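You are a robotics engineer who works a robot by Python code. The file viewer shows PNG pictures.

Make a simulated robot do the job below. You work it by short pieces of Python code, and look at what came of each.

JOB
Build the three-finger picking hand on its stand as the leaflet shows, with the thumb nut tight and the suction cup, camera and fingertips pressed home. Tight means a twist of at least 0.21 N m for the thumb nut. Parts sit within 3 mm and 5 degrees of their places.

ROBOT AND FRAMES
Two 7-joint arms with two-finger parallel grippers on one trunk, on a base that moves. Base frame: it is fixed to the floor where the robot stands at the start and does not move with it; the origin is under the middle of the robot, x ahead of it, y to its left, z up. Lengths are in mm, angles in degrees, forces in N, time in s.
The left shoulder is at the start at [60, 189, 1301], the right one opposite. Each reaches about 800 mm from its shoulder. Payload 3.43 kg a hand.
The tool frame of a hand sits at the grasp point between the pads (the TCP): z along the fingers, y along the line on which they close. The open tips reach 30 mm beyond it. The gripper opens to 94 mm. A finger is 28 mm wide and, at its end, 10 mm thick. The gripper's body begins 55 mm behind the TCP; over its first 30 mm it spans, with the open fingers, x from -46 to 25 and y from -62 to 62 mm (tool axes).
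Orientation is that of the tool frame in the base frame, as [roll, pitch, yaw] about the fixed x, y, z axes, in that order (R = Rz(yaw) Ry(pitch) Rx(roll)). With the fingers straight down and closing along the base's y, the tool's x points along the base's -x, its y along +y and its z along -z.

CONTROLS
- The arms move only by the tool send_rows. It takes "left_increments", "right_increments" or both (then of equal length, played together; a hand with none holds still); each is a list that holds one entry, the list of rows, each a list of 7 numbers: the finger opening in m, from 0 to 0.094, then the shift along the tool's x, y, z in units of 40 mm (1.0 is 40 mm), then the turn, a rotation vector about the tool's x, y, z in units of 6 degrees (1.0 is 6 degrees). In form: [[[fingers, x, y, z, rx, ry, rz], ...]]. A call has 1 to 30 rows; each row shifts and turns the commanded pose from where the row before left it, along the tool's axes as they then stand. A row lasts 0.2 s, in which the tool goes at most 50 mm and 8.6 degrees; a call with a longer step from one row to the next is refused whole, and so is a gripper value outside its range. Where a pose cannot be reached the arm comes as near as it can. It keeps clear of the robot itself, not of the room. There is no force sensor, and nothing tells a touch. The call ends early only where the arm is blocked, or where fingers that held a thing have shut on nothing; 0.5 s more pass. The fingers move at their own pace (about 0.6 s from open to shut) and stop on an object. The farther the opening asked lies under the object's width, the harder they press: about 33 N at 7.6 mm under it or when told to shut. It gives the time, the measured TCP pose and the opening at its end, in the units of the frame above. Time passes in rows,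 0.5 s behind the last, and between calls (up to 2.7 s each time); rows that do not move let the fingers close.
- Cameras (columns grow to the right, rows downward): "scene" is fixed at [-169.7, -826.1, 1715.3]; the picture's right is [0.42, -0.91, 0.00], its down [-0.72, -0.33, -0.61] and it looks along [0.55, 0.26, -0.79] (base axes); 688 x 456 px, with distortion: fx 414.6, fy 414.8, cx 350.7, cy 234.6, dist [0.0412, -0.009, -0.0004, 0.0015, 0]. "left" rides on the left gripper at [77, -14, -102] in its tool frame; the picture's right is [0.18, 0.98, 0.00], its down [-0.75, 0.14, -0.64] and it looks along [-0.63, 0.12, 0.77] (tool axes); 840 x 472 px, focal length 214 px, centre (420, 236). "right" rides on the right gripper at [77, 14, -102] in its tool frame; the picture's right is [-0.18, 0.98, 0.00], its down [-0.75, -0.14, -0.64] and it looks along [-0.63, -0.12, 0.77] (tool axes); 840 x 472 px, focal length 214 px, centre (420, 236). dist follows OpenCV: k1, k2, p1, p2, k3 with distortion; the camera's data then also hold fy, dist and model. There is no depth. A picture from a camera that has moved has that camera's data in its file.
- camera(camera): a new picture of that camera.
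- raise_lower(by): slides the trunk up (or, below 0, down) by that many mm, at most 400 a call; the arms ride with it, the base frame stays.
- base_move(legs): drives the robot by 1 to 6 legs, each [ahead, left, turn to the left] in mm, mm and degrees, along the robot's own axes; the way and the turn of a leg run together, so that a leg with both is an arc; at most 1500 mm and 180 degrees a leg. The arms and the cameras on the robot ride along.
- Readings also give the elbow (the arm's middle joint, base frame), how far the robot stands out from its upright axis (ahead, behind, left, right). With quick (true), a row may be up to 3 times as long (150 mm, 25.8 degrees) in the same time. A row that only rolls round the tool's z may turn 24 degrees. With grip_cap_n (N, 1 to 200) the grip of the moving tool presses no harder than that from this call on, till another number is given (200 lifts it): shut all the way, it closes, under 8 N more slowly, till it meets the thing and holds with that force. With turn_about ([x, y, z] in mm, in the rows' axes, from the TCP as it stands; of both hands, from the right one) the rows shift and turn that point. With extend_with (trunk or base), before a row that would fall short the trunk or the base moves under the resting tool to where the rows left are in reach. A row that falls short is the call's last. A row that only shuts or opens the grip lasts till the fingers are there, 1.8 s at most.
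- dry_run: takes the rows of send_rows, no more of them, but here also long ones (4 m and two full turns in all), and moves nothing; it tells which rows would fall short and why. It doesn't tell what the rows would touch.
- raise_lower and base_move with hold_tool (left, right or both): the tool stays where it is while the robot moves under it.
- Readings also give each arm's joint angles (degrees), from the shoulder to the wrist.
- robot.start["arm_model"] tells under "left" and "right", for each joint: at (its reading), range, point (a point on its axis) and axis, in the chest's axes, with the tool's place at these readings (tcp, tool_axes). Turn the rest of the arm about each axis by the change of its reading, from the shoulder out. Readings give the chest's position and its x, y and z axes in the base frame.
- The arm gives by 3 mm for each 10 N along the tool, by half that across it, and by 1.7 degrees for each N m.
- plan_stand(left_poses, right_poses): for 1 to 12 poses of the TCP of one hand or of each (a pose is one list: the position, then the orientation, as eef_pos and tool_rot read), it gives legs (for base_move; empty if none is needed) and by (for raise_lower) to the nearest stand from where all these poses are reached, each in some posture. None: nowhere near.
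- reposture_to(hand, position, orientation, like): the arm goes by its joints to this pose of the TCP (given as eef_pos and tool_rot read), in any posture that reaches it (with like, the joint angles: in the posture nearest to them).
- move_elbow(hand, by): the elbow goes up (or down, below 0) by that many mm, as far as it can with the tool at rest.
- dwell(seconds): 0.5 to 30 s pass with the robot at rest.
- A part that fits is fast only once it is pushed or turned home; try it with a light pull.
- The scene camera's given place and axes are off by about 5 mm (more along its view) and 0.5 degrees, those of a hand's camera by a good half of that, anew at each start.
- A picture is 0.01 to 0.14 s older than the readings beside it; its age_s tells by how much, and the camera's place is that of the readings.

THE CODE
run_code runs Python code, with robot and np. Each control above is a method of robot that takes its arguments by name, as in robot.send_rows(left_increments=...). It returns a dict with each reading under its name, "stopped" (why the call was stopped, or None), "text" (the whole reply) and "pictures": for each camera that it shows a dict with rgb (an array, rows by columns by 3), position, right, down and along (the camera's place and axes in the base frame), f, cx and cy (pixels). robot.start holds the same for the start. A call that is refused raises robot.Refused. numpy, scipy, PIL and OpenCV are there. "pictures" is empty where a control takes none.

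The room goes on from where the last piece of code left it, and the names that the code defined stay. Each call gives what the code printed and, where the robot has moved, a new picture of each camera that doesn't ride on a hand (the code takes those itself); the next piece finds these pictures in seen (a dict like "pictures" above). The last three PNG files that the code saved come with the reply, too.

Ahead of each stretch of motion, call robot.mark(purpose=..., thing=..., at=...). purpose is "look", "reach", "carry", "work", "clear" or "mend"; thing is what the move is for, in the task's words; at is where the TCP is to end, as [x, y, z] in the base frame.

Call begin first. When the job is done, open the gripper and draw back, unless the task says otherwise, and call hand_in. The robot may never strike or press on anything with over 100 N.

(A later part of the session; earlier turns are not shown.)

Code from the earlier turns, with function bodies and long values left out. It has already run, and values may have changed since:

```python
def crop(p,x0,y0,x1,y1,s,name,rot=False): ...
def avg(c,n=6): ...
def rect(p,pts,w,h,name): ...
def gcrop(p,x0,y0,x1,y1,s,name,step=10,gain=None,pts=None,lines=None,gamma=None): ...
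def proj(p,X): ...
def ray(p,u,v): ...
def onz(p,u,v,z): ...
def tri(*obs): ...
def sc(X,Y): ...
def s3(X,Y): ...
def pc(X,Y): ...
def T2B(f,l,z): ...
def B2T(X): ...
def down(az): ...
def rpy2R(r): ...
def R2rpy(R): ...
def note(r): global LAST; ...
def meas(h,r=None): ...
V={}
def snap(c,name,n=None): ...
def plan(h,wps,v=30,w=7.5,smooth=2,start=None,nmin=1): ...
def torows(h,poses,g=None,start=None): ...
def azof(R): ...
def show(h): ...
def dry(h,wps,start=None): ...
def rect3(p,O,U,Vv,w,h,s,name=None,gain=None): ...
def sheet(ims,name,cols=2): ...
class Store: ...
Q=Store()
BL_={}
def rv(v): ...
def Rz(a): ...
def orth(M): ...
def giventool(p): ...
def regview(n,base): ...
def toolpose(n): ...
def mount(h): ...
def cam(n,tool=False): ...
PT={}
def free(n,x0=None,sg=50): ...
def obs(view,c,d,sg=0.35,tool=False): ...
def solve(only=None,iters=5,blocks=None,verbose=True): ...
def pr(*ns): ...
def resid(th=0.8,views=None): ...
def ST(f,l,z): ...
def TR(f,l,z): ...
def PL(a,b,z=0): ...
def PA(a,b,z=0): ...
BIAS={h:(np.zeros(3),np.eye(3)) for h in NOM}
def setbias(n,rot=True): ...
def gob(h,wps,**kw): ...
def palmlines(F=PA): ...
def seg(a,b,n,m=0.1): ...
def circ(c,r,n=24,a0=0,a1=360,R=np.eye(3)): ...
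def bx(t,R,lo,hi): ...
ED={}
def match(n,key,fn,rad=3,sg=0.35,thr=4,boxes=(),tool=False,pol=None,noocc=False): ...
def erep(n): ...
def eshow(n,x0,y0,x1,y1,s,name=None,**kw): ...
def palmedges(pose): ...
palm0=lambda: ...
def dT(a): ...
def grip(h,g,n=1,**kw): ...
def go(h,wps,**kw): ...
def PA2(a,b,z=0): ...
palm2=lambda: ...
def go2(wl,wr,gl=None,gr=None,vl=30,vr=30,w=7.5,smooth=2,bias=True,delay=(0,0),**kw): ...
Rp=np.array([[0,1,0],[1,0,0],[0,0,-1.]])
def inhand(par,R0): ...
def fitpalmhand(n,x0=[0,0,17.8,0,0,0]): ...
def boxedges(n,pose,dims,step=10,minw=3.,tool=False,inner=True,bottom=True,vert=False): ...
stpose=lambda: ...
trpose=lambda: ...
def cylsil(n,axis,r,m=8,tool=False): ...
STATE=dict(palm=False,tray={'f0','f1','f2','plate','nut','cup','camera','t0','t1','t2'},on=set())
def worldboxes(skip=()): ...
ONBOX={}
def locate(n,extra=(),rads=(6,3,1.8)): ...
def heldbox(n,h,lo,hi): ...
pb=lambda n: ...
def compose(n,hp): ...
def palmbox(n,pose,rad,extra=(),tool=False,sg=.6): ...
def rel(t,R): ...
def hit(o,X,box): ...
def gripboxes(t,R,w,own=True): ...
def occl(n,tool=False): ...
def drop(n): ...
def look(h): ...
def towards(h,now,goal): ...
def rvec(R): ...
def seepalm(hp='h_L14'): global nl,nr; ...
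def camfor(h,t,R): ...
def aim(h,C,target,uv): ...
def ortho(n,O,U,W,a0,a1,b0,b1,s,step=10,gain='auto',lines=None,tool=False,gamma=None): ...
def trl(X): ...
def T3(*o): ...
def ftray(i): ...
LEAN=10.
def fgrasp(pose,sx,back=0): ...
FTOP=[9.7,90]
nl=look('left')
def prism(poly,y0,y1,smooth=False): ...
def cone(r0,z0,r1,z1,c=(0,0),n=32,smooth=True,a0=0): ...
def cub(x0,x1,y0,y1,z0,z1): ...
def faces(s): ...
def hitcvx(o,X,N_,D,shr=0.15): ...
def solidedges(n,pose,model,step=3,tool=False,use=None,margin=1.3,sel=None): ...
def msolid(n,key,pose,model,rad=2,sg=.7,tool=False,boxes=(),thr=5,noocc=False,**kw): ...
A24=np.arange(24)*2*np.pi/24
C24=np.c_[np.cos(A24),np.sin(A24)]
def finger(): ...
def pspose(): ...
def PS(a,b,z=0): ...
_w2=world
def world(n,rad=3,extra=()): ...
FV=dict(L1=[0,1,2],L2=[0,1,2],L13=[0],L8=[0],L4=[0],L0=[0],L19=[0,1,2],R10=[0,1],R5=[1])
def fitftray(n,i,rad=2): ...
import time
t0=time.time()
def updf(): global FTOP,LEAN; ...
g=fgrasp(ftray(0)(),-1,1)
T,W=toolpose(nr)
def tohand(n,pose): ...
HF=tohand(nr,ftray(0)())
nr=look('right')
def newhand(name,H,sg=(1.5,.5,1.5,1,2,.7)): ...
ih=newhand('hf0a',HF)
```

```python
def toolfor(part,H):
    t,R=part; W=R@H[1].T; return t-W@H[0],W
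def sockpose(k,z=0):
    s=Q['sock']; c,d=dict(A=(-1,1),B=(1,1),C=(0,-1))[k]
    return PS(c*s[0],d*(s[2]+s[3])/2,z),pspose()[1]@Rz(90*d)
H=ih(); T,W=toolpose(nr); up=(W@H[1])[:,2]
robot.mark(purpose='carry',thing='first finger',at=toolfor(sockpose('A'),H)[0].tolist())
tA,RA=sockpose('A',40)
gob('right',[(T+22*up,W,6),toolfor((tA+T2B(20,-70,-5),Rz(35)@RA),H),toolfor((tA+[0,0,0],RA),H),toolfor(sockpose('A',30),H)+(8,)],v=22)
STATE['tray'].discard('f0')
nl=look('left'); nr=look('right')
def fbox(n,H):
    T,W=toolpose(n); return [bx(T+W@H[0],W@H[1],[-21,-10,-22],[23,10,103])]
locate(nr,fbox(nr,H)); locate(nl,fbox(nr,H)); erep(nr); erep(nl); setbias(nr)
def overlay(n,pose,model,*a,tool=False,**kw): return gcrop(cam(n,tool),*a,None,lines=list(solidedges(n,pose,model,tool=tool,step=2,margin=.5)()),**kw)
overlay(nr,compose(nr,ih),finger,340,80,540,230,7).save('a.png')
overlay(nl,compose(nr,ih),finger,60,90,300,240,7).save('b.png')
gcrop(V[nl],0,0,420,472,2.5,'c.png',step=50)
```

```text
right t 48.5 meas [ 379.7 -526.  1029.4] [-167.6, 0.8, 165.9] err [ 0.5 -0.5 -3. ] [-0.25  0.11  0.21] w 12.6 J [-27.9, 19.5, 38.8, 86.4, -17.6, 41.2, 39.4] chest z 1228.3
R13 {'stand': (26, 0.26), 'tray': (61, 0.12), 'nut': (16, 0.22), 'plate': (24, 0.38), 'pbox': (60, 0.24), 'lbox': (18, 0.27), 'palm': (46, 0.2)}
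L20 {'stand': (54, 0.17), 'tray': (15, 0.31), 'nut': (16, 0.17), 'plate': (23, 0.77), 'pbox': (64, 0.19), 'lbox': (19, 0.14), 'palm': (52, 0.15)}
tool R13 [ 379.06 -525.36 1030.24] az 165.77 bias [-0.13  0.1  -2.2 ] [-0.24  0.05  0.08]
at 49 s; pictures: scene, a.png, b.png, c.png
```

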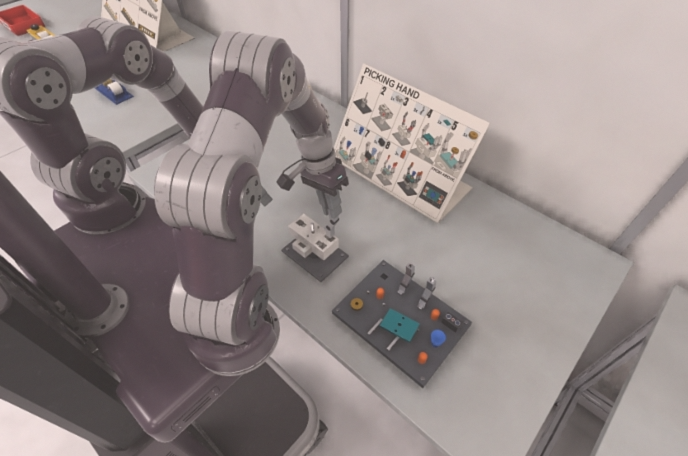

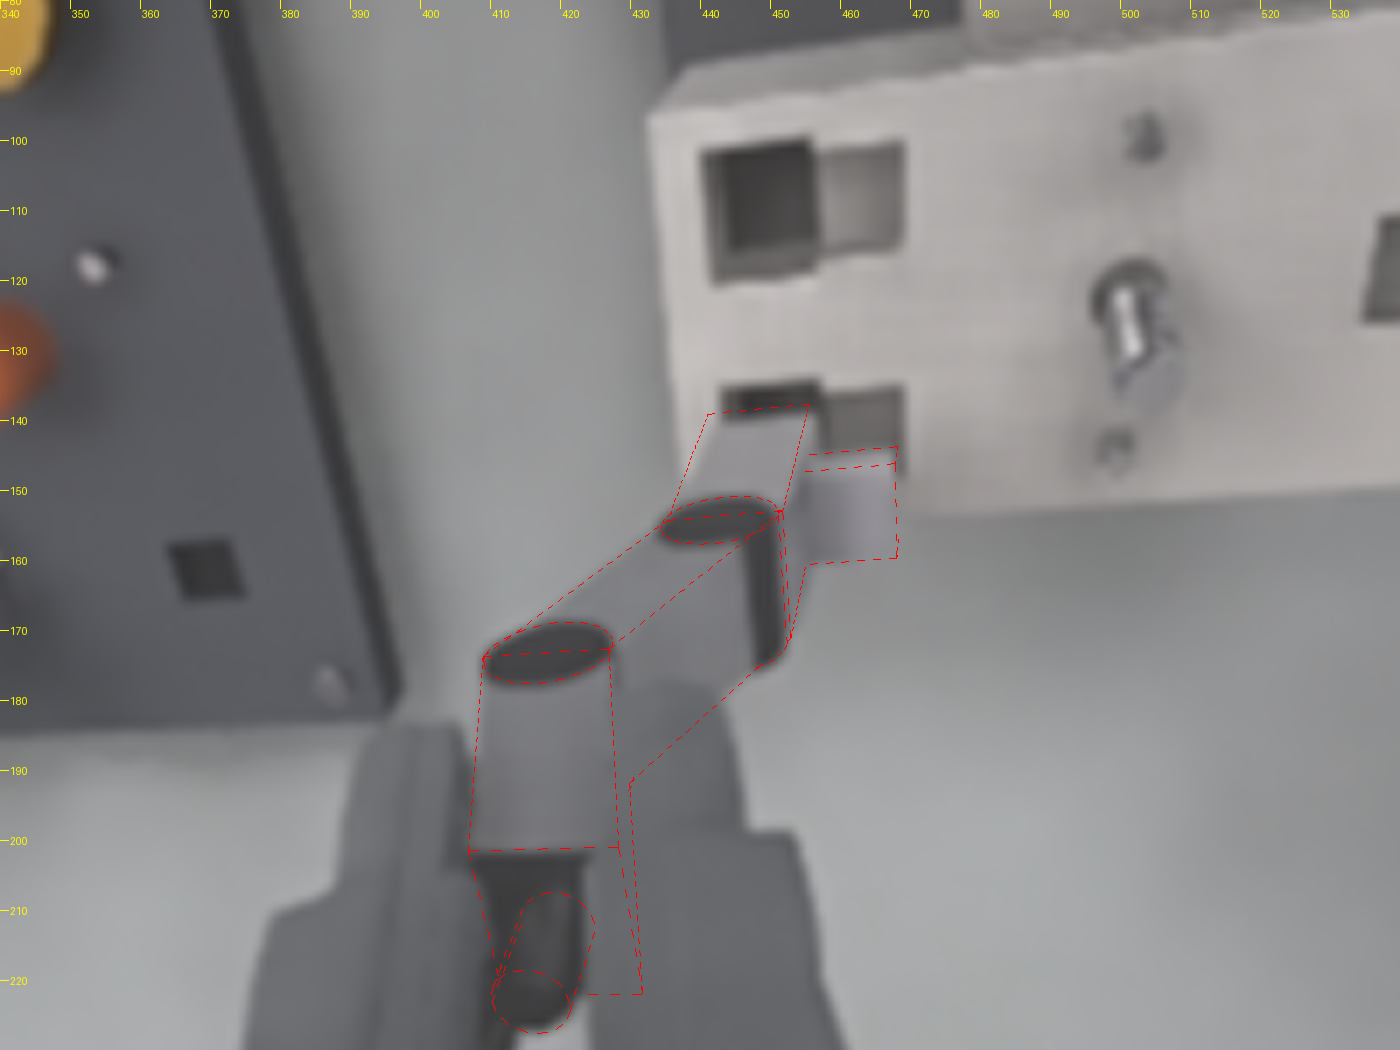

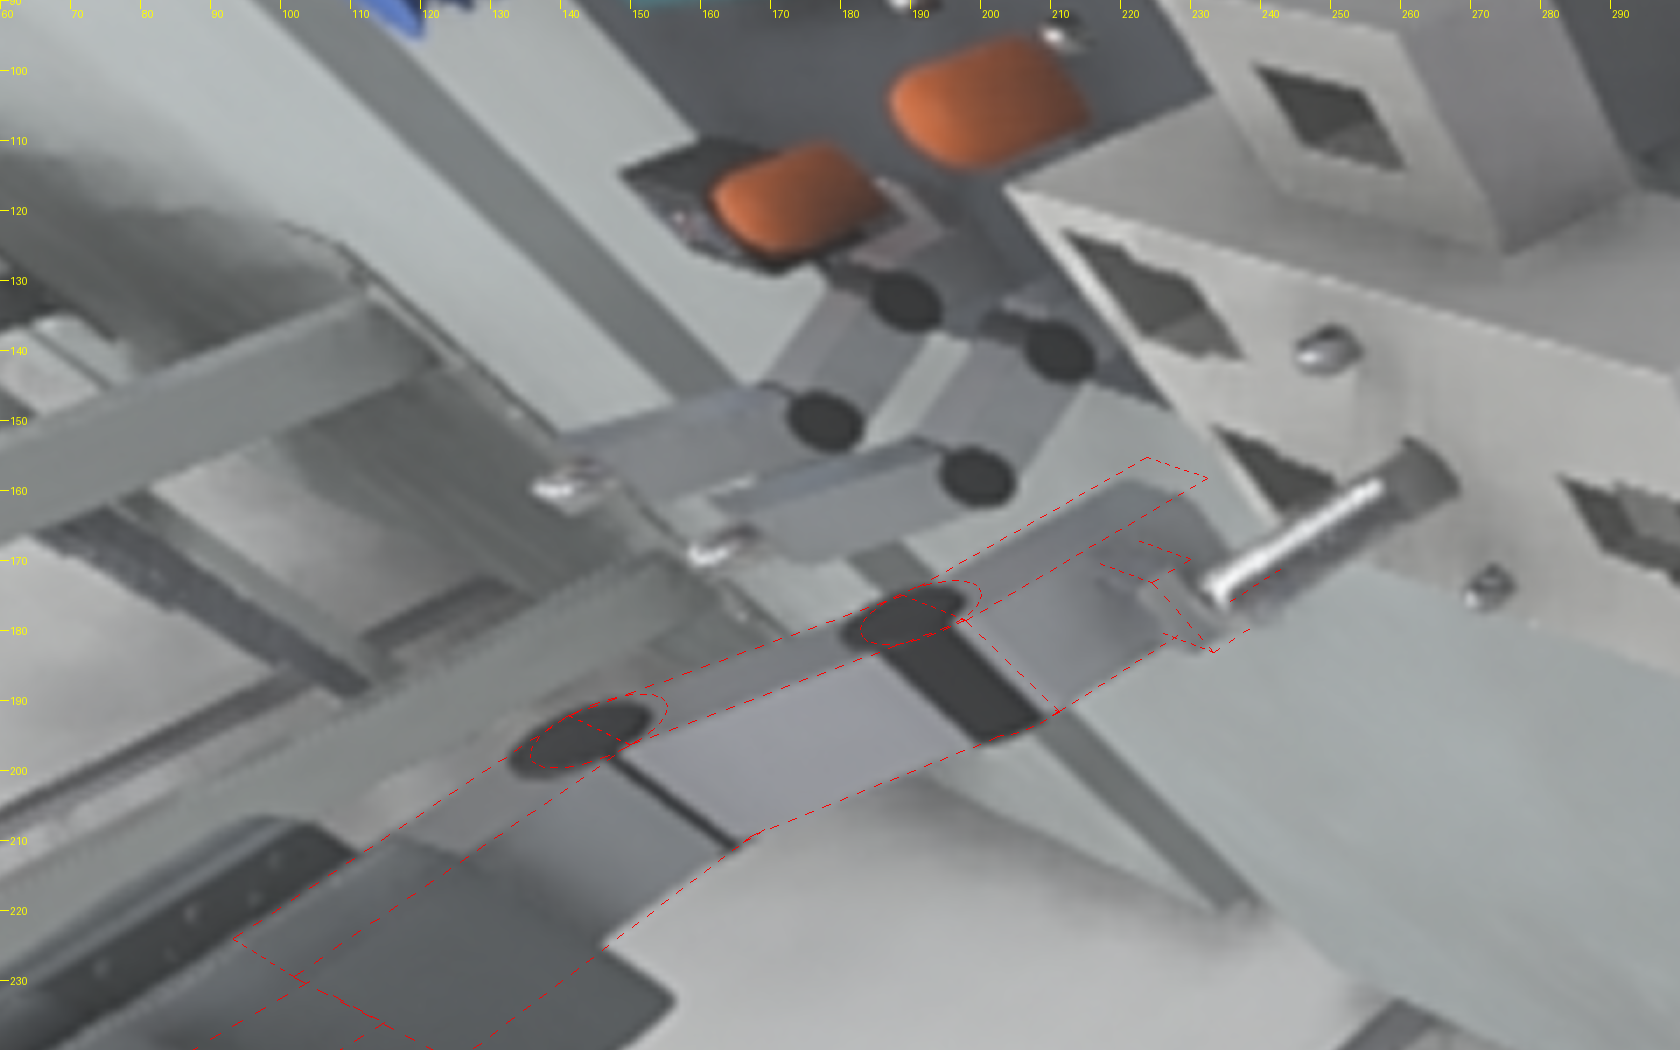

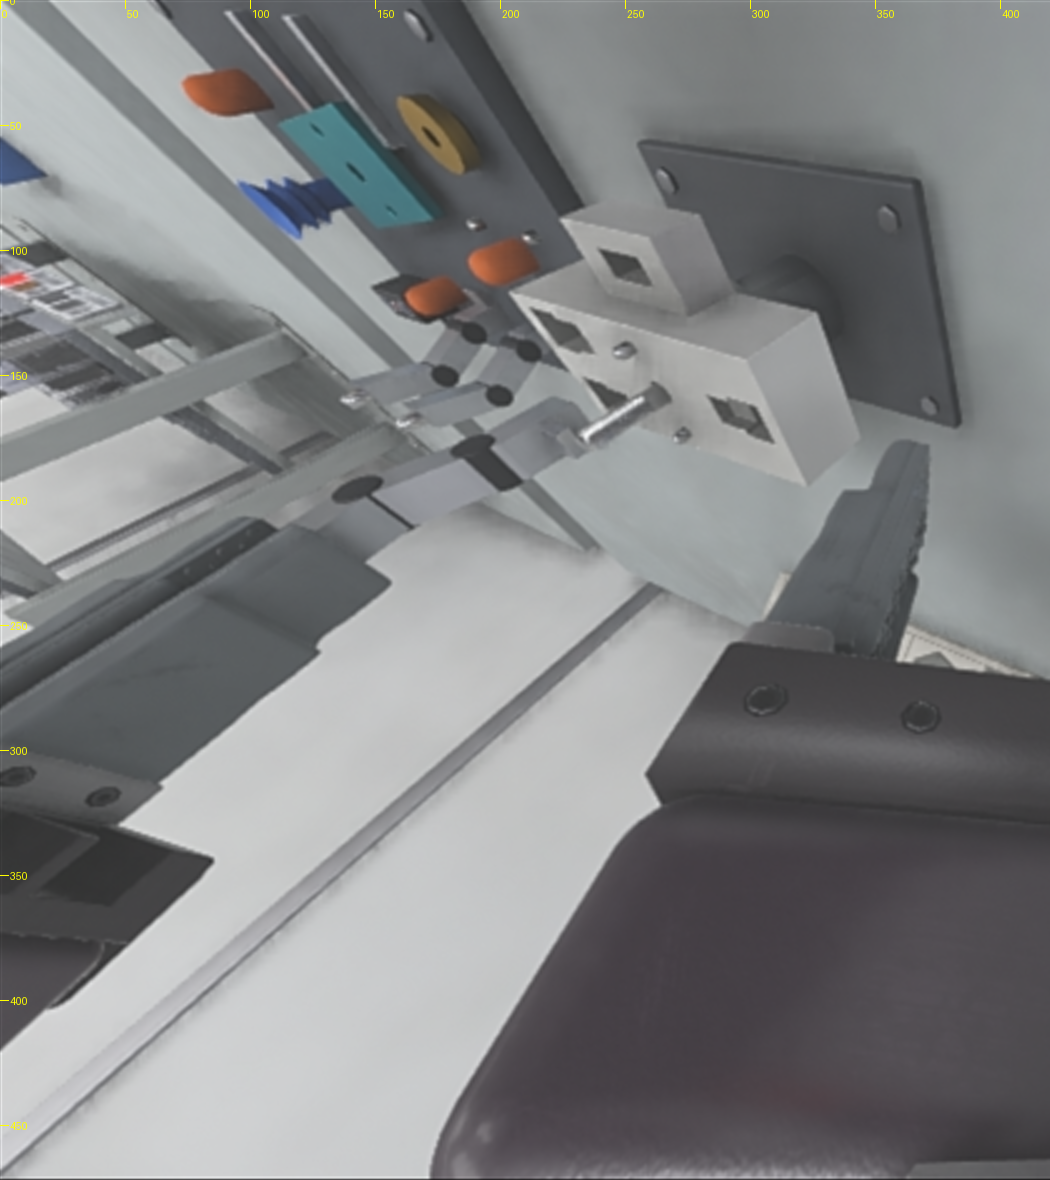

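```python
def fsel(X):
    j=Q['fj']; return (np.hypot(X[:,0]-j[0],X[:,2]-j[1])>j[4]-.4)&(np.hypot(X[:,0]-j[2],X[:,2]-j[3])>j[4]-.4)&(X[:,2]<90.5)
drop('R12')
Q.v['ff'][5]=-18; Q.m['ff'][5]=-18
ih=newhand('hf0',H,(1.5,.5,2.5,1,2,1)); pw=compose(nr,ih)
def loc(pose,f): return lambda:(lambda t,R:t+R@np.array(f()))(*pose())
PT['h0U']=loc(pw,lambda:(Q['fj'][2],-Q['fj'][5],Q['fj'][3])); PT['h0L']=loc(pw,lambda:(Q['fj'][0],-Q['fj'][5],Q['fj'][1]))
obs(nl,(60,90,7),dict(h0U=(582,739),h0L=(905,617,.5)),.2)
def studbox(): return [bx(*stpose(),[-5,-5,90],[5,5,133])]
def fitheld(nl,nr,ih,par,model,rads=(2.5,1.6),sel=None,extra=(),free=(),**kw):
    pw=compose(nr,ih)
    for rad in rads:
        T,W=toolpose(nr); B=worldboxes(['stand','palm'])+studbox()+[bx(*pspose(),[-27.5,-61.5,-35],[27.5,61.5,.3])]+list(extra)
        msolid(nr,'held',ih,model,rad,sg=.8,tool=True,sel=sel,boxes=[(W.T@(c-T),W.T@R,h) for c,R,h in B],**kw)
        if nl: msolid(nl,'held',pw,model,rad,sg=.6,sel=sel,boxes=B,thr=4,**kw)
        solve(only=[par,'v_'+nr,'v_'+str(nl)]+list(free),iters=2,verbose=False)
msolid(nr,'held',ih,finger,2,sg=.8,tool=True,sel=fsel); solve(only=['hf0'],iters=2)
for n,ii in {**FV,'R11':[0,1]}.items():
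    for i in ii: msolid(n,f'f{i}',ftray(i),finger,1.6,sg=1.2,boxes=worldboxes([f'f{i}']+(['palm'] if n not in('L19','R10','R11') else [])),sel=lambda X:(X[:,2]>-4)&fsel(X),use=[0,1,2,3,4,5],step=4) if not (n=='L19' and i>0) else BL_.pop(('e',n,f'f{i}'),None)
for k in [k for k in ED if ('e',)+k not in BL_]: ED.pop(k)
for i in range(3): Q.s[f'ft{i}'][3:5]=1.5
for it in range(2):
    fitheld(nl,nr,ih,'hf0',finger,sel=fsel,free=['ff']); solve(iters=2)
pr('hf0','fj','fd','ff','ps','ft0','ft1','ft2','mt_right','sock'); erep(nl); erep(nr)
def relto(pose,goal): return goal[1].T@(pose[0]-goal[0]),goal[1].T@pose[1]
def frep(pw,k):
    t,R=relto(pw(),sockpose(k)); print('origin',t,'foot bottom',t+R[:,2]*Q['ff'][5],'rot',rvec(R))
frep(pw,'A')
sheet([eshow(nr,400,120,480,200,11,gain='auto'),eshow(nl,170,135,255,205,11,gain='auto'),gcrop(cam(nr),425,125,480,170,16,None,gain='auto'),gcrop(cam(nl),195,145,255,190,16,None,gain='auto')],'a.png')
```

```text
rms 37.62 n 262 par 6
rms 4.26 n 7932 par 353
rms 3.56 n 7898 par 353
hf0 [24.42, 37.43, 45.34, -11.83, 23.07, 13.11] +- [0.3, 0.24, 0.56, 0.36, 0.2, 0.34]
fj [3.91, 15.18, 20.17, 45.5, 6.99, 7.24] +- [0.18, 0.26, 0.18, 0.25, 0.09, 0.12]
fd [11.36, 88.22, 6.82, 6.9, 19.82, 8.18] +- [0.31, 0.26, 0.08, 0.1, 0.14, 0.06]
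ff [7.11, 7.84, -18.37, 6.09, -3.6, -17.24, 18.39] +- [0.09, 0.09, 0.19, 0.11, 0.38, 0.23, 0.23]
ps [-0.57, 0.69, 97.18, 0.08, 0.05, -0.23] +- [0.13, 0.18, 0.18, 0.07, 0.08, 0.07]
ft0 [60.9, 99.68, 23.28, 0.09, -0.5, -0.38] +- [0.17, 0.17, 0.17, 0.19, 0.3, 0.3]
ft1 [60.87, 40.02, 22.51, 0.69, -0.49, -0.14] +- [0.19, 0.15, 0.22, 0.17, 0.32, 0.3]
ft2 [61.03, -20.26, 21.54, 0.9, -0.31, 0.36] +- [0.26, 0.36, 0.29, 0.43, 0.37, 0.58]
mt_right [-4.17, -0.7, 6.27, -0.17, -0.16, -0.26] +- [0.3, 0.14, 0.51, 0.07, 0.05, 0.04]
sock [14.92, 8.34, 40.03, 54.77, 6.22, 28.61] +- [0.03, 0.02, 0.12, 0.08, 0.12, 0.05]
L20 {'stand': (54, 0.71), 'tray': (15, 0.88), 'nut': (16, 0.97), 'plate': (23, 0.75), 'pbox': (64, 0.56), 'lbox': (19, 0.27), 'palm': (52, 0.5), 'held': (115, 1.32)}
R13 {'stand': (26, 0.78), 'tray': (61, 0.5), 'nut': (16, 0.41), 'plate': (24, 0.63), 'pbox': (60, 0.33), 'lbox': (18, 0.23), 'palm': (46, 0.31), 'held': (45, 1.14)}
origin [-23.99 -28.05  83.26] foot bottom [-28.1  -33.27  67.35] rot [-19.76  11.25 -16.93]
at 49 s; pictures: a.png
```

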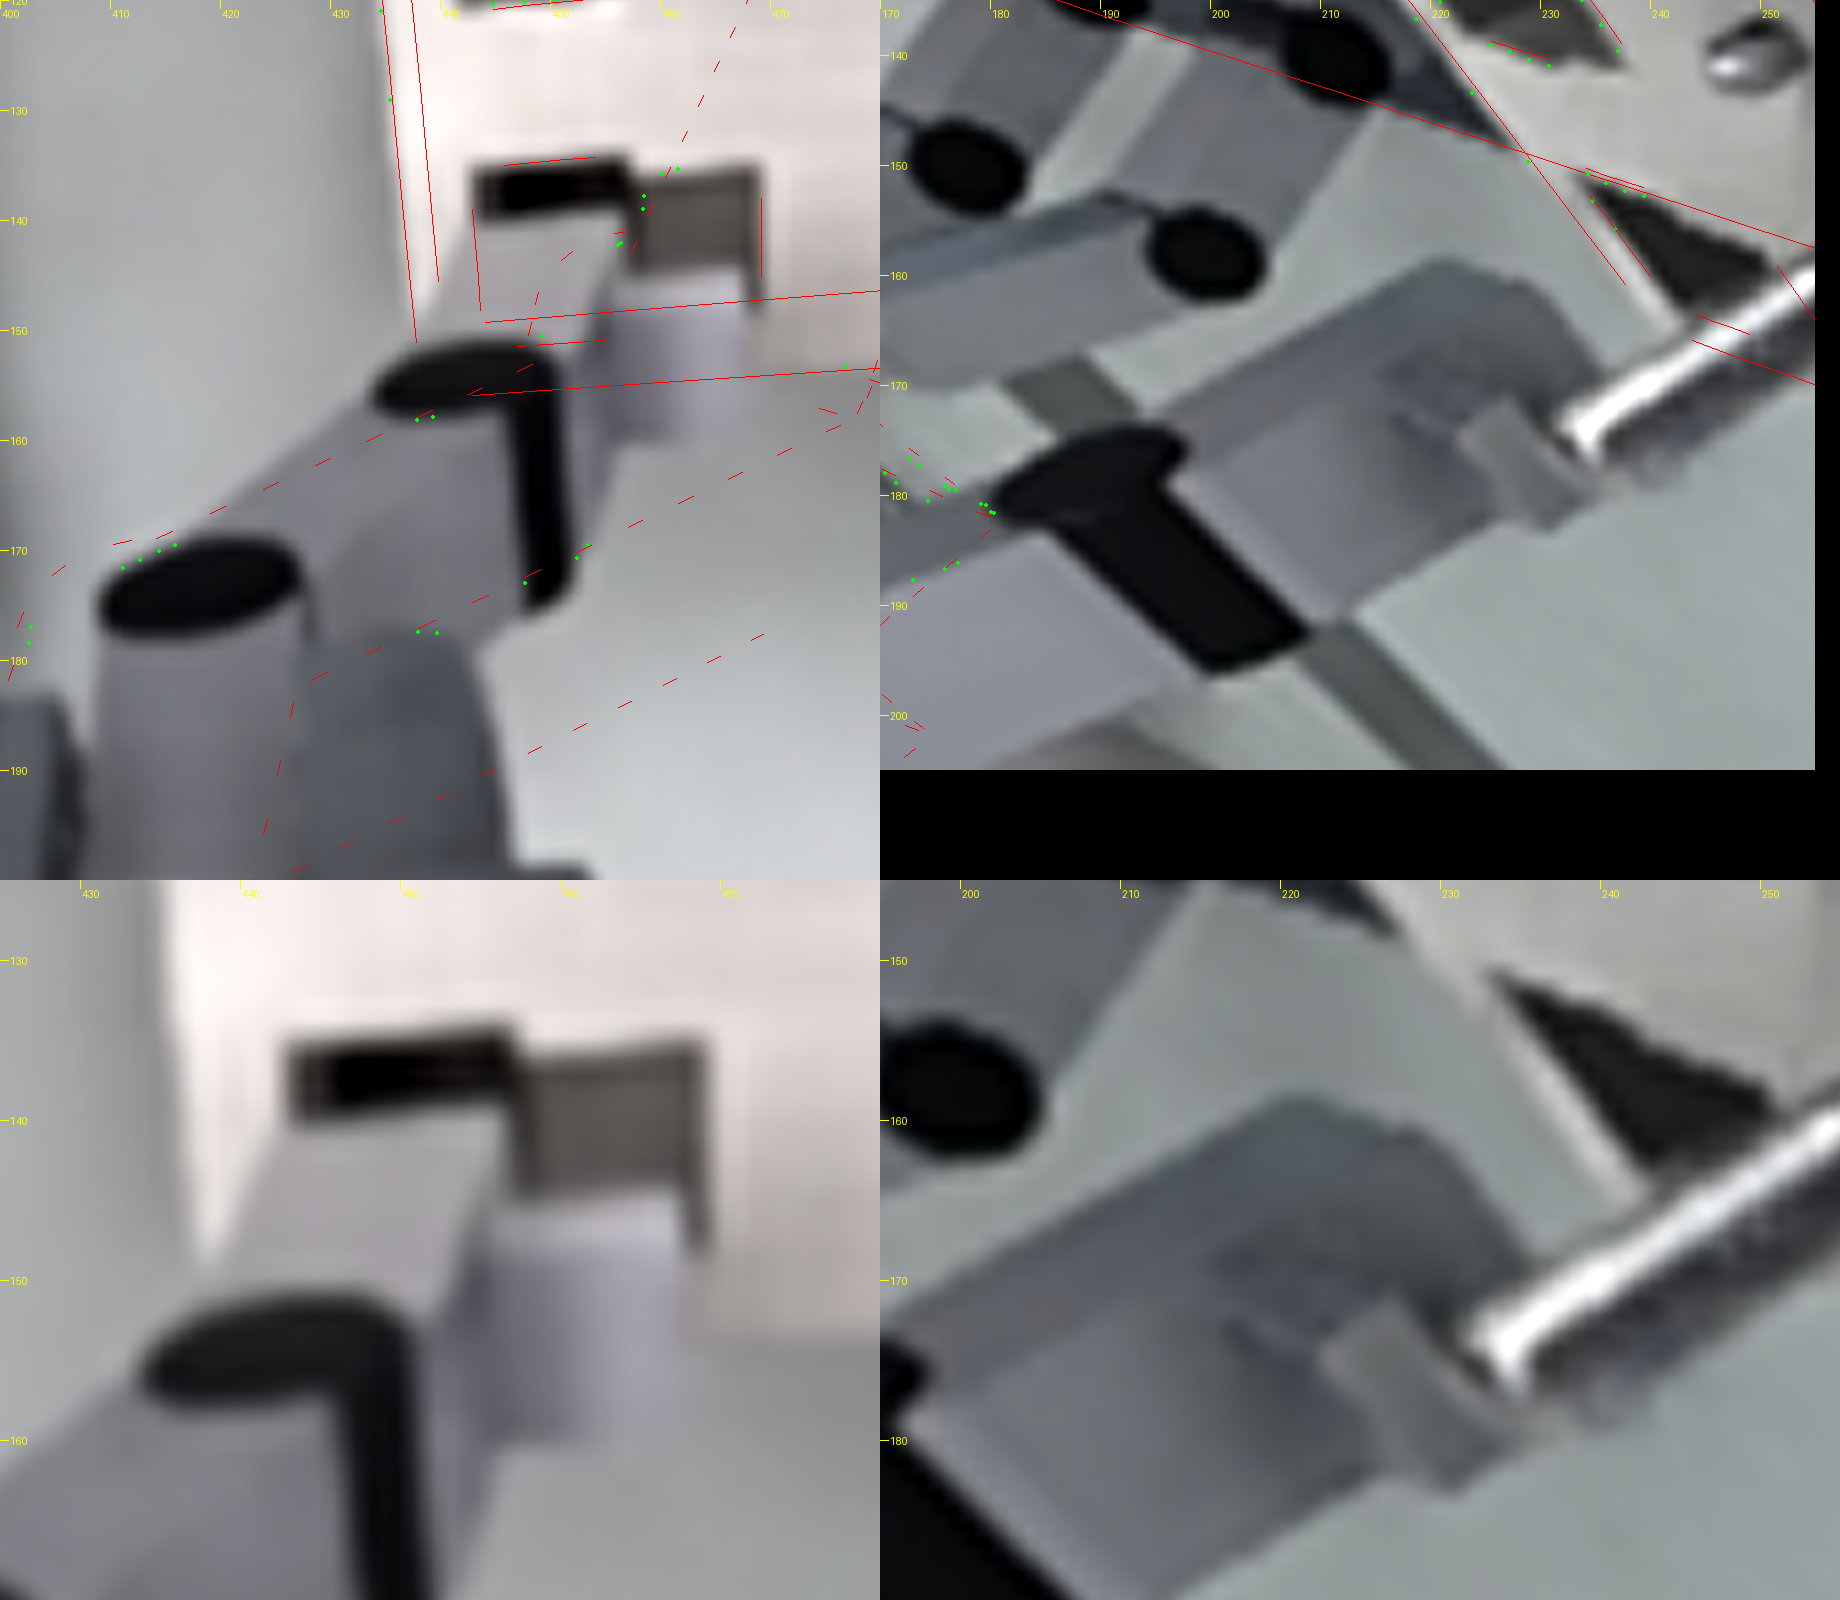

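```python
def dropk(n,k): BL_.pop(('e',n,k),None); ED.pop((n,k),None)
dropk('R5','palm'); dropk(nl,'held'); dropk(nr,'held')
Q.v['hf0'][:]=Q.m['hf0']; Q.v['ff'][:]=Q.m['ff']
solve(iters=5)
def _mk():
    p=compose('L14',inhand('h_L14',Rp)); return lambda:palmedges(p)()[5:]
match('R5','palm',_mk(),2,sg=.6)
Q.v['ff'][5]=-16.5; Q.m['ff'][5]=-16.5
for it in range(2):
    fitheld(nl,nr,ih,'hf0',finger,sel=fsel,free=['ff']); solve(iters=2)
pr('hf0','fj','fd','ff','ps','ft0','ft1','ft2','mt_right','sock','pad'); erep(nl); erep(nr)
frep(pw,'A')
sheet([eshow(nr,400,120,480,200,11,gain='auto'),eshow(nl,170,135,255,205,11,gain='auto')],'a.png')
```

```text
rms 0.44 n 7679 par 353
rms 0.45 n 8151 par 353
rms 0.45 n 8140 par 353
hf0 [1.01, 25.8, 98.61, -1.18, -0.31, -0.38] +- [0.26, 0.15, 0.53, 0.27, 0.2, 0.28]
fj [0.77, 18.9, 14.39, 51.55, 7.25, 8.33] +- [0.12, 0.16, 0.2, 0.17, 0.05, 0.05]
fd [6.11, 89.62, 6.95, 6.98, 14.7, 8.2] +- [0.34, 0.2, 0.07, 0.07, 0.19, 0.04]
ff [6.82, 8.0, -18.93, 6.03, -5.67, -16.85, 17.03] +- [0.07, 0.07, 0.15, 0.09, 0.38, 0.3, 0.18]
ps [-0.08, -0.49, 95.15, -0.01, 0.0, -0.2] +- [0.13, 0.15, 0.17, 0.06, 0.08, 0.07]
ft0 [61.39, 99.92, 21.73, 0.16, 1.92, 0.1] +- [0.14, 0.17, 0.15, 0.16, 0.26, 0.28]
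ft1 [61.54, 40.33, 21.73, 0.64, 1.86, 1.72] +- [0.16, 0.14, 0.2, 0.11, 0.28, 0.24]
ft2 [61.71, -20.06, 21.54, 0.21, 1.78, 0.89] +- [0.24, 0.38, 0.29, 0.37, 0.31, 0.57]
mt_right [-1.93, -0.31, 1.61, -0.27, -0.08, -0.15] +- [0.26, 0.13, 0.46, 0.06, 0.05, 0.04]
sock [15.0, 8.37, 40.5, 55.24, 6.3, 28.9] +- [0.03, 0.02, 0.11, 0.07, 0.11, 0.05]
pad [27.91, 61.77, 35.64] +- [0.04, 0.08, 0.1]
L20 {'stand': (54, 0.17), 'tray': (15, 0.31), 'nut': (16, 0.16), 'plate': (23, 0.78), 'pbox': (64, 0.19), 'lbox': (19, 0.14), 'palm': (52, 0.14), 'held': (229, 0.41)}
R13 {'stand': (26, 0.25), 'tray': (61, 0.1), 'nut': (16, 0.22), 'plate': (24, 0.38), 'pbox': (60, 0.2), 'lbox': (18, 0.24), 'palm': (46, 0.19), 'held': (173, 0.4)}
origin [-0.71 -0.44 32.1 ] foot bottom [-0.96 -0.43 15.25] rot [0.04 0.88 1.  ]
at 49 s; pictures: a.png
```

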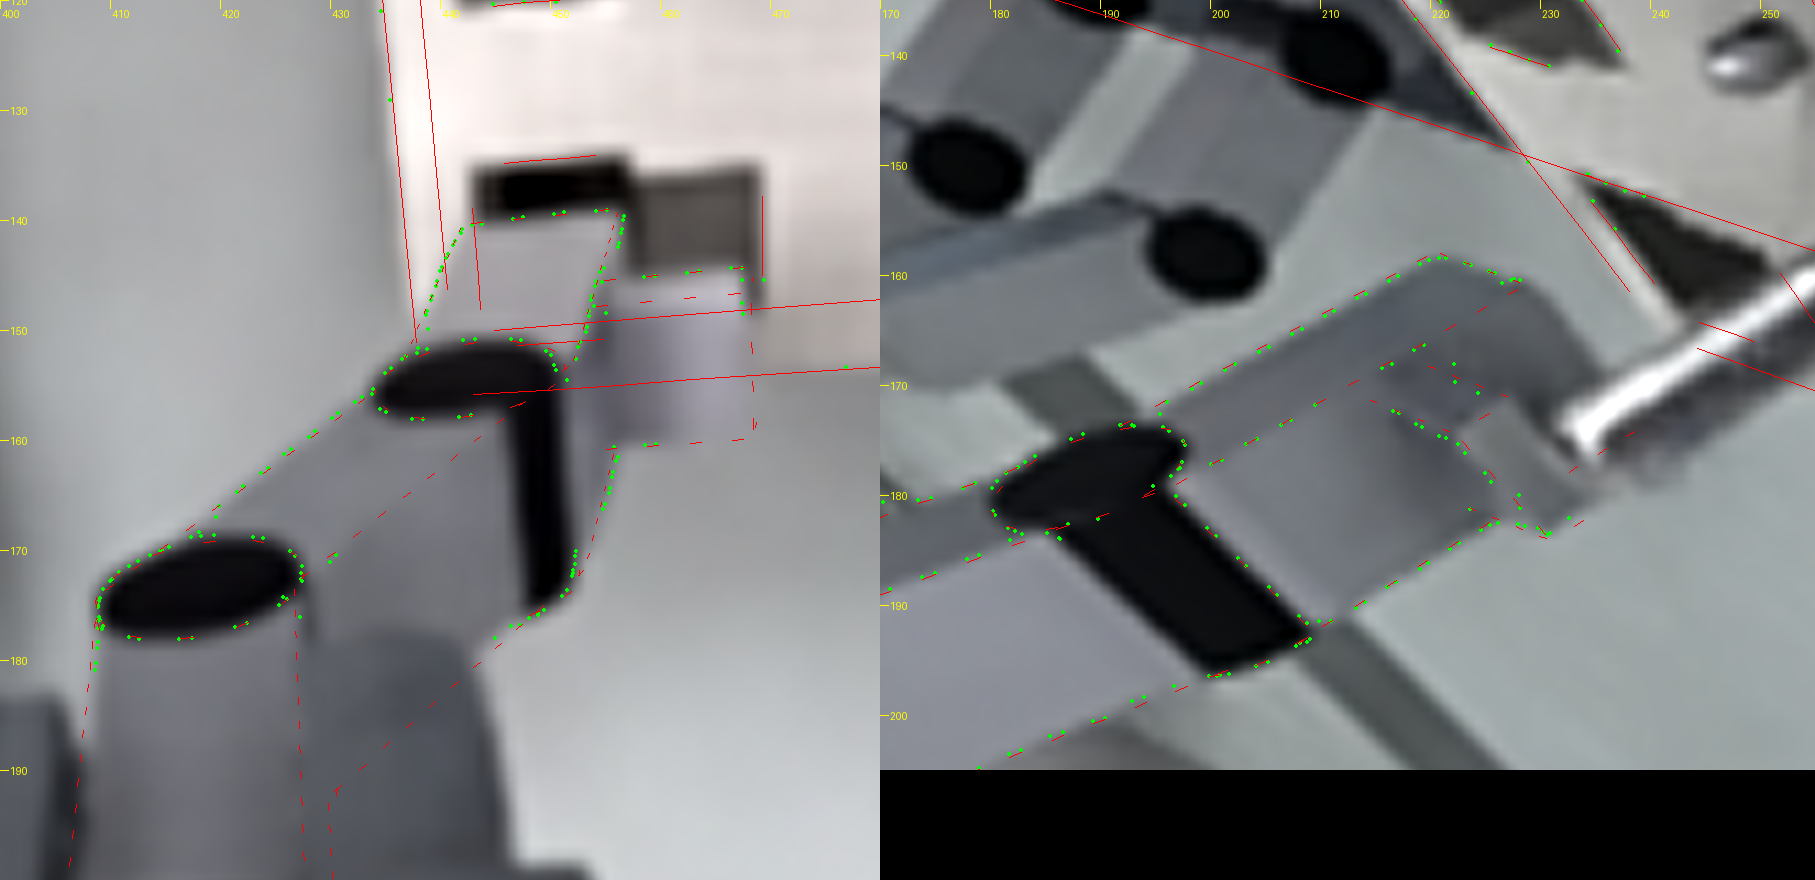

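```python
def see(ih,par,model,boxfn,sel=None,left=True,rads=(2.5,1.6),**kw):
    global nl,nr,pw
    nr=look('right'); nl=look('left') if left else None; H=ih()
    locate(nr,boxfn(nr,H))
    if left: locate(nl,boxfn(nr,H))
    fitheld(nl,nr,ih,par,model,sel=sel,rads=rads,**kw)
    pw=compose(nr,ih); setbias(nr); pr(par)
    print('held rms',[(len(ED[(n,'held')][0]),float((np.sqrt(np.mean(BL_[('e',n,'held')]()**2))*ED[(n,'held')][3]).round(2))) for n in (nl,nr) if (n,'held') in ED])
updf()
go('right',[towards('right',pw(),sockpose('A',20.5))],v=4.5)
see(ih,'hf0',finger,fbox,fsel); frep(pw,'A')
sheet([eshow(nr,400,120,480,200,9,gain='auto'),eshow(nl,180,130,265,200,9,gain='auto')],'a.png')
```

```text
right t 49.7 meas [ 380.6 -525.6 1019. ] [-167.1, 0.9, 164.8] err [ 0.7 -0.9 -1.9] [ 0.07 -0.14  0.1 ] w 12.6 J [-28.2, 20.2, 41.2, 83.9, -18.2, 41.1, 41.3] chest z 1228.3
tool R14 [ 379.68 -525.28 1019.22] az 164.69 bias [-0.19 -0.54 -1.66] [ 0.03 -0.06 -0.02]
hf0 [0.95, 25.69, 98.67, -1.06, -0.37, -0.36] +- [0.06, 0.07, 0.07, 0.12, 0.12, 0.19]
held rms [(210, 0.4), (196, 0.5)]
origin [ 0.08  0.2  20.96] foot bottom [0.04 0.26 4.11] rot [ 0.18  0.16 -0.1 ]
at 50 s; pictures: scene, a.png
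```

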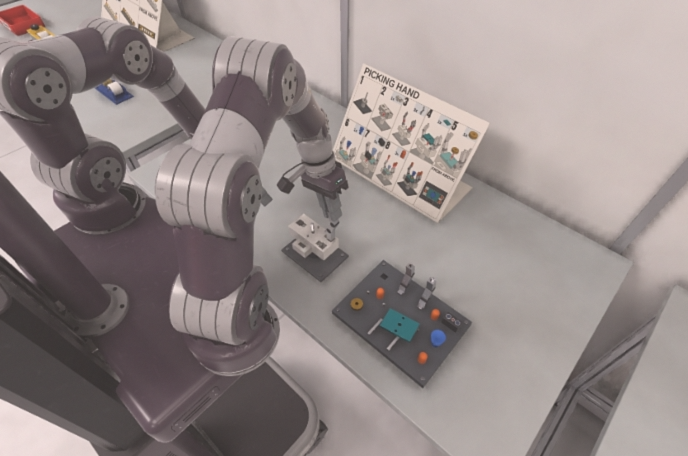

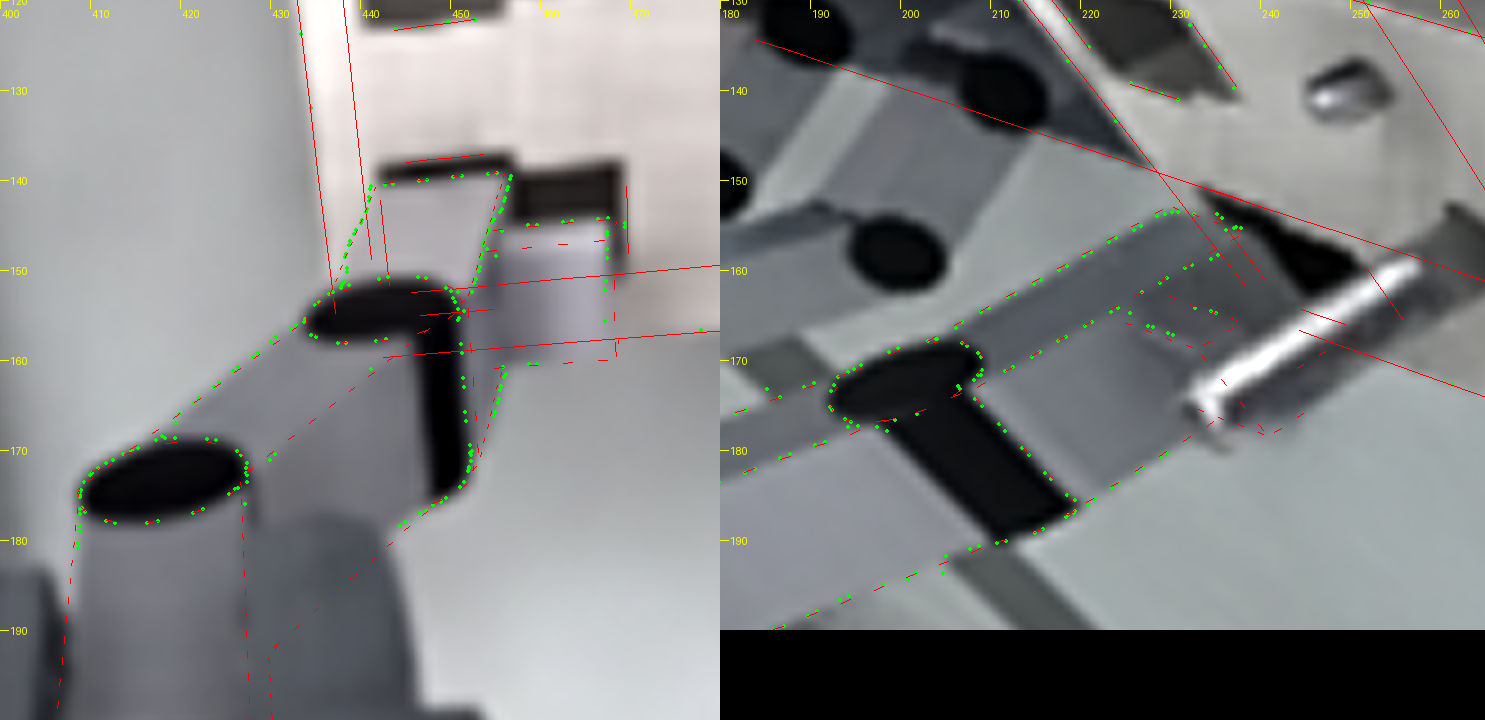

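```python
go('right',[towards('right',pw(),sockpose('A',12))],v=3)
see(ih,'hf0',finger,fbox,fsel); frep(pw,'A')
if relto(pw(),sockpose('A'))[0][2]<13.2:
    go('right',[towards('right',pw(),sockpose('A',-1.2))],v=3.4)
    see(ih,'hf0',finger,fbox,fsel); frep(pw,'A')
sheet([eshow(nr,400,120,480,200,9,gain='auto'),eshow(nl,180,130,265,200,9,gain='auto')],'a.png')
```

```text
right t 50.8 meas [ 380.9 -525.4 1009.2] [-166.6, 0.3, 164.7] err [ 0.8 -1.  -2.7] [-0.15  0.35 -0.11] w 12.6 J [-28.3, 21.9, 41.4, 82.9, -18.5, 40.9, 41.8] chest z 1228.3
tool R15 [ 380.79 -524.92 1009.93] az 164.59 bias [ 0.69 -0.5  -2.  ] [-0.1   0.22 -0.22]
hf0 [0.92, 25.57, 98.72, -0.96, -0.37, -0.29] +- [0.05, 0.06, 0.06, 0.1, 0.1, 0.16]
held rms [(187, 0.38), (181, 0.51)]
origin [ 0.19  0.47 11.62] foot bottom [ 0.28  0.4  -5.23] rot [-0.22 -0.3  -0.28]
right t 52.0 meas [ 380.3 -525.2  998. ] [-167.0, 0.7, 164.7] err [ 1.1 -0.7 -1.1] [-0.1   0.16 -0.39] w 12.6 J [-28.2, 22.7, 42.5, 82.8, -19.2, 38.8, 42.7] chest z 1228.3
tool R16 [ 379.47 -525.55  998.28] az 164.65 bias [ 0.3  -1.01 -0.81] [-0.07  0.25 -0.44]
hf0 [0.92, 25.54, 98.73, -0.93, -0.36, -0.31] +- [0.04, 0.05, 0.05, 0.09, 0.09, 0.14]
held rms [(157, 0.43), (162, 0.5)]
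origin [ 0.62 -0.3  -0.01] foot bottom [  0.63  -0.32 -16.86] rot [-0.05 -0.01 -0.2 ]
at 52 s; pictures: scene, a.png
```

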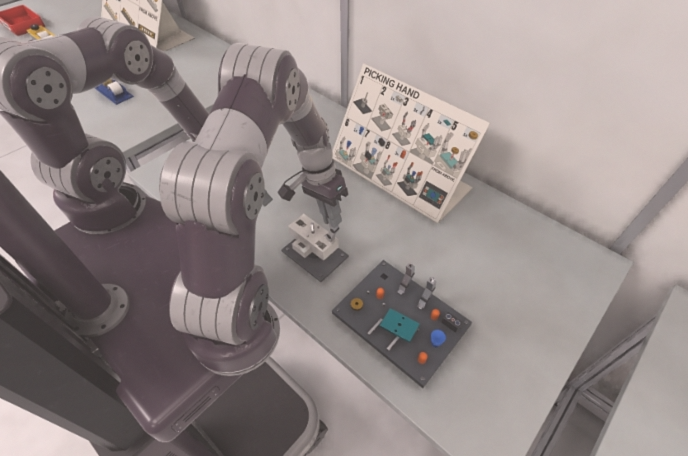

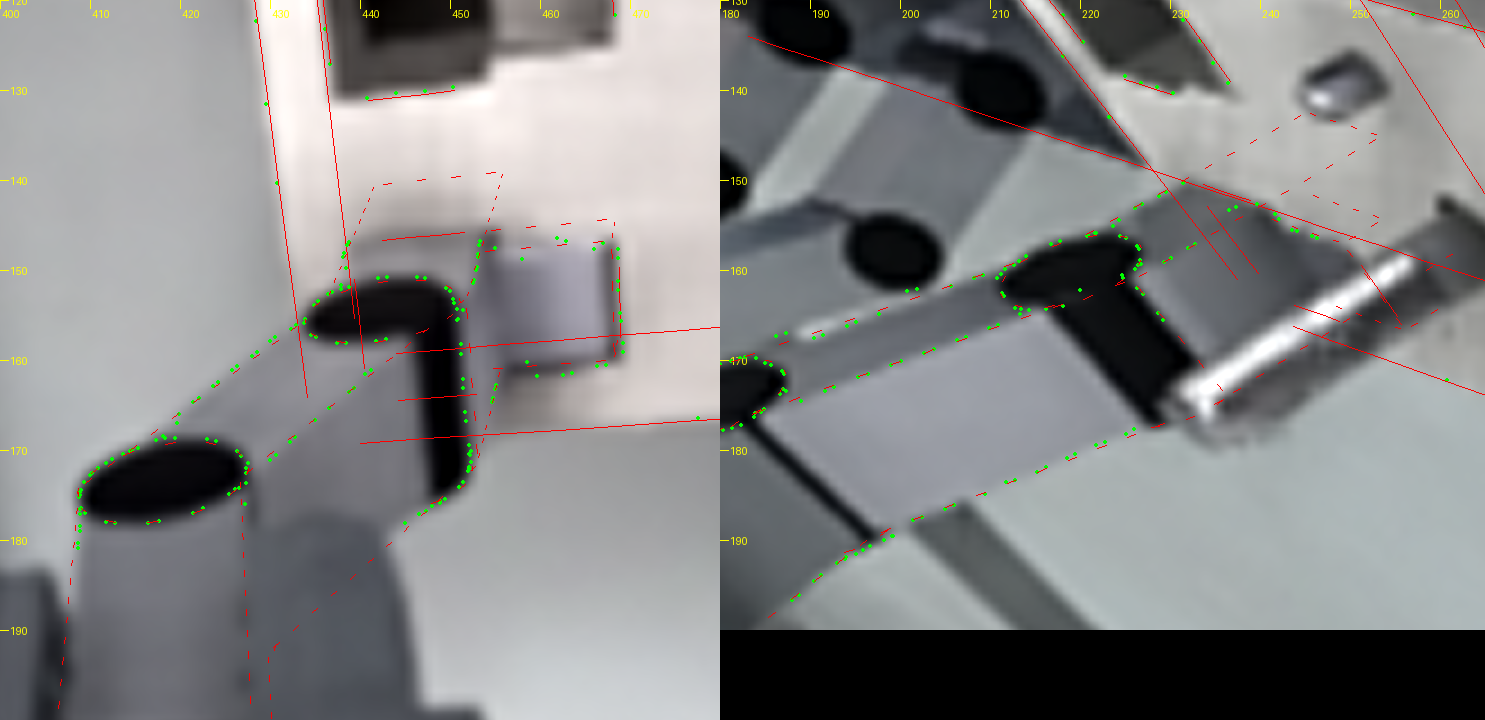

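```python
ONBOX.update(A=[([5,-57,90],[25,-38,125]),([5,-75,112],[25,-44,200])],B=[([-25,-57,90],[-5,-38,125]),([-25,-75,112],[-5,-44,200])],C=[([-10,38,90],[10,57,125]),([-10,44,112],[10,75,200])])
for n in ('R14','R15','R16','L21','L22','L23'): drop(n)
BIAS['right']=(np.array([.2,-.3,-1.9]),rv([-.1,.15,-.3]))
def release(g=0.036,thing='',back=40):
    T,W=toolpose(nr)
    robot.mark(purpose='clear',thing=thing,at=(T-back*W[:,2]).tolist()); grip('right',g,1)
    return (T-back*W[:,2],W,14)
w0=release(thing='first finger'); STATE['on'].add('A')
def reachfinger(i,sx,pre,name):
    global nr,nl,g
    g=fgrasp(ftray(i)(),sx,1.5)
    robot.mark(purpose='reach',thing=name,at=g[0].tolist())
    gob('right',pre+[fgrasp(ftray(i)(),sx,55),fgrasp(ftray(i)(),sx,10)+(13,)],v=25)
    nr=look('right'); locate(nr)
    for rad in (3,1.6):
        msolid(nr,f'f{i}',ftray(i),finger,rad,sg=.9,sel=lambda X:(X[:,2]>-4)&fsel(X)); solve(only=['v_'+nr],iters=2,verbose=False)
    erep(nr); setbias(nr); T,W=toolpose(nr); print('goal in tool',W.T@(g[0]-T),rvec(W.T@g[1]))
reachfinger(1,-1,[w0,(w0[0]+T2B(10,-55,5),Rz(18)@w0[1])],'second finger')
nl=look('left'); locate(nl)
sheet([eshow(nr,340,40,500,280,4,gain='auto'),overlay(nl,lambda:sockpose('A'),finger,100,100,300,240,5)],'a.png')
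```

```text
right t 52.6 meas [ 380.4 -524.2  997.4] [-166.9, 0.7, 164.7] err [ 1.2  0.3 -1.7] [-0.19  0.18 -0.39] w 35.6 J [-28.3, 23.0, 42.4, 82.6, -19.2, 38.9, 42.8] chest z 1228.3
right t 57.8 meas [ 376.2 -731.7  933.2] [-169.0, 1.0, -104.1] err [ 1.2 -0.9 -2.6] [ 0.19 -0.05 -0.22] w 35.6 J [9.9, 34.8, 35.2, 91.2, 21.5, 8.9, -123.2] chest z 1227.9
R17 {'tray': (24, 0.17), 'nut': (16, 0.2), 'plate': (17, 0.84), 'f1': (232, 0.55)}
tool R17 [ 375.26 -732.04  933.73] az -104.19 bias [ 0.26 -1.24 -2.06] [ 0.22  0.15 -0.3 ]
goal in tool [-0.86  0.25  8.3 ] [ 0.08  0.3  -0.06]
at 58 s; pictures: scene, a.png
```

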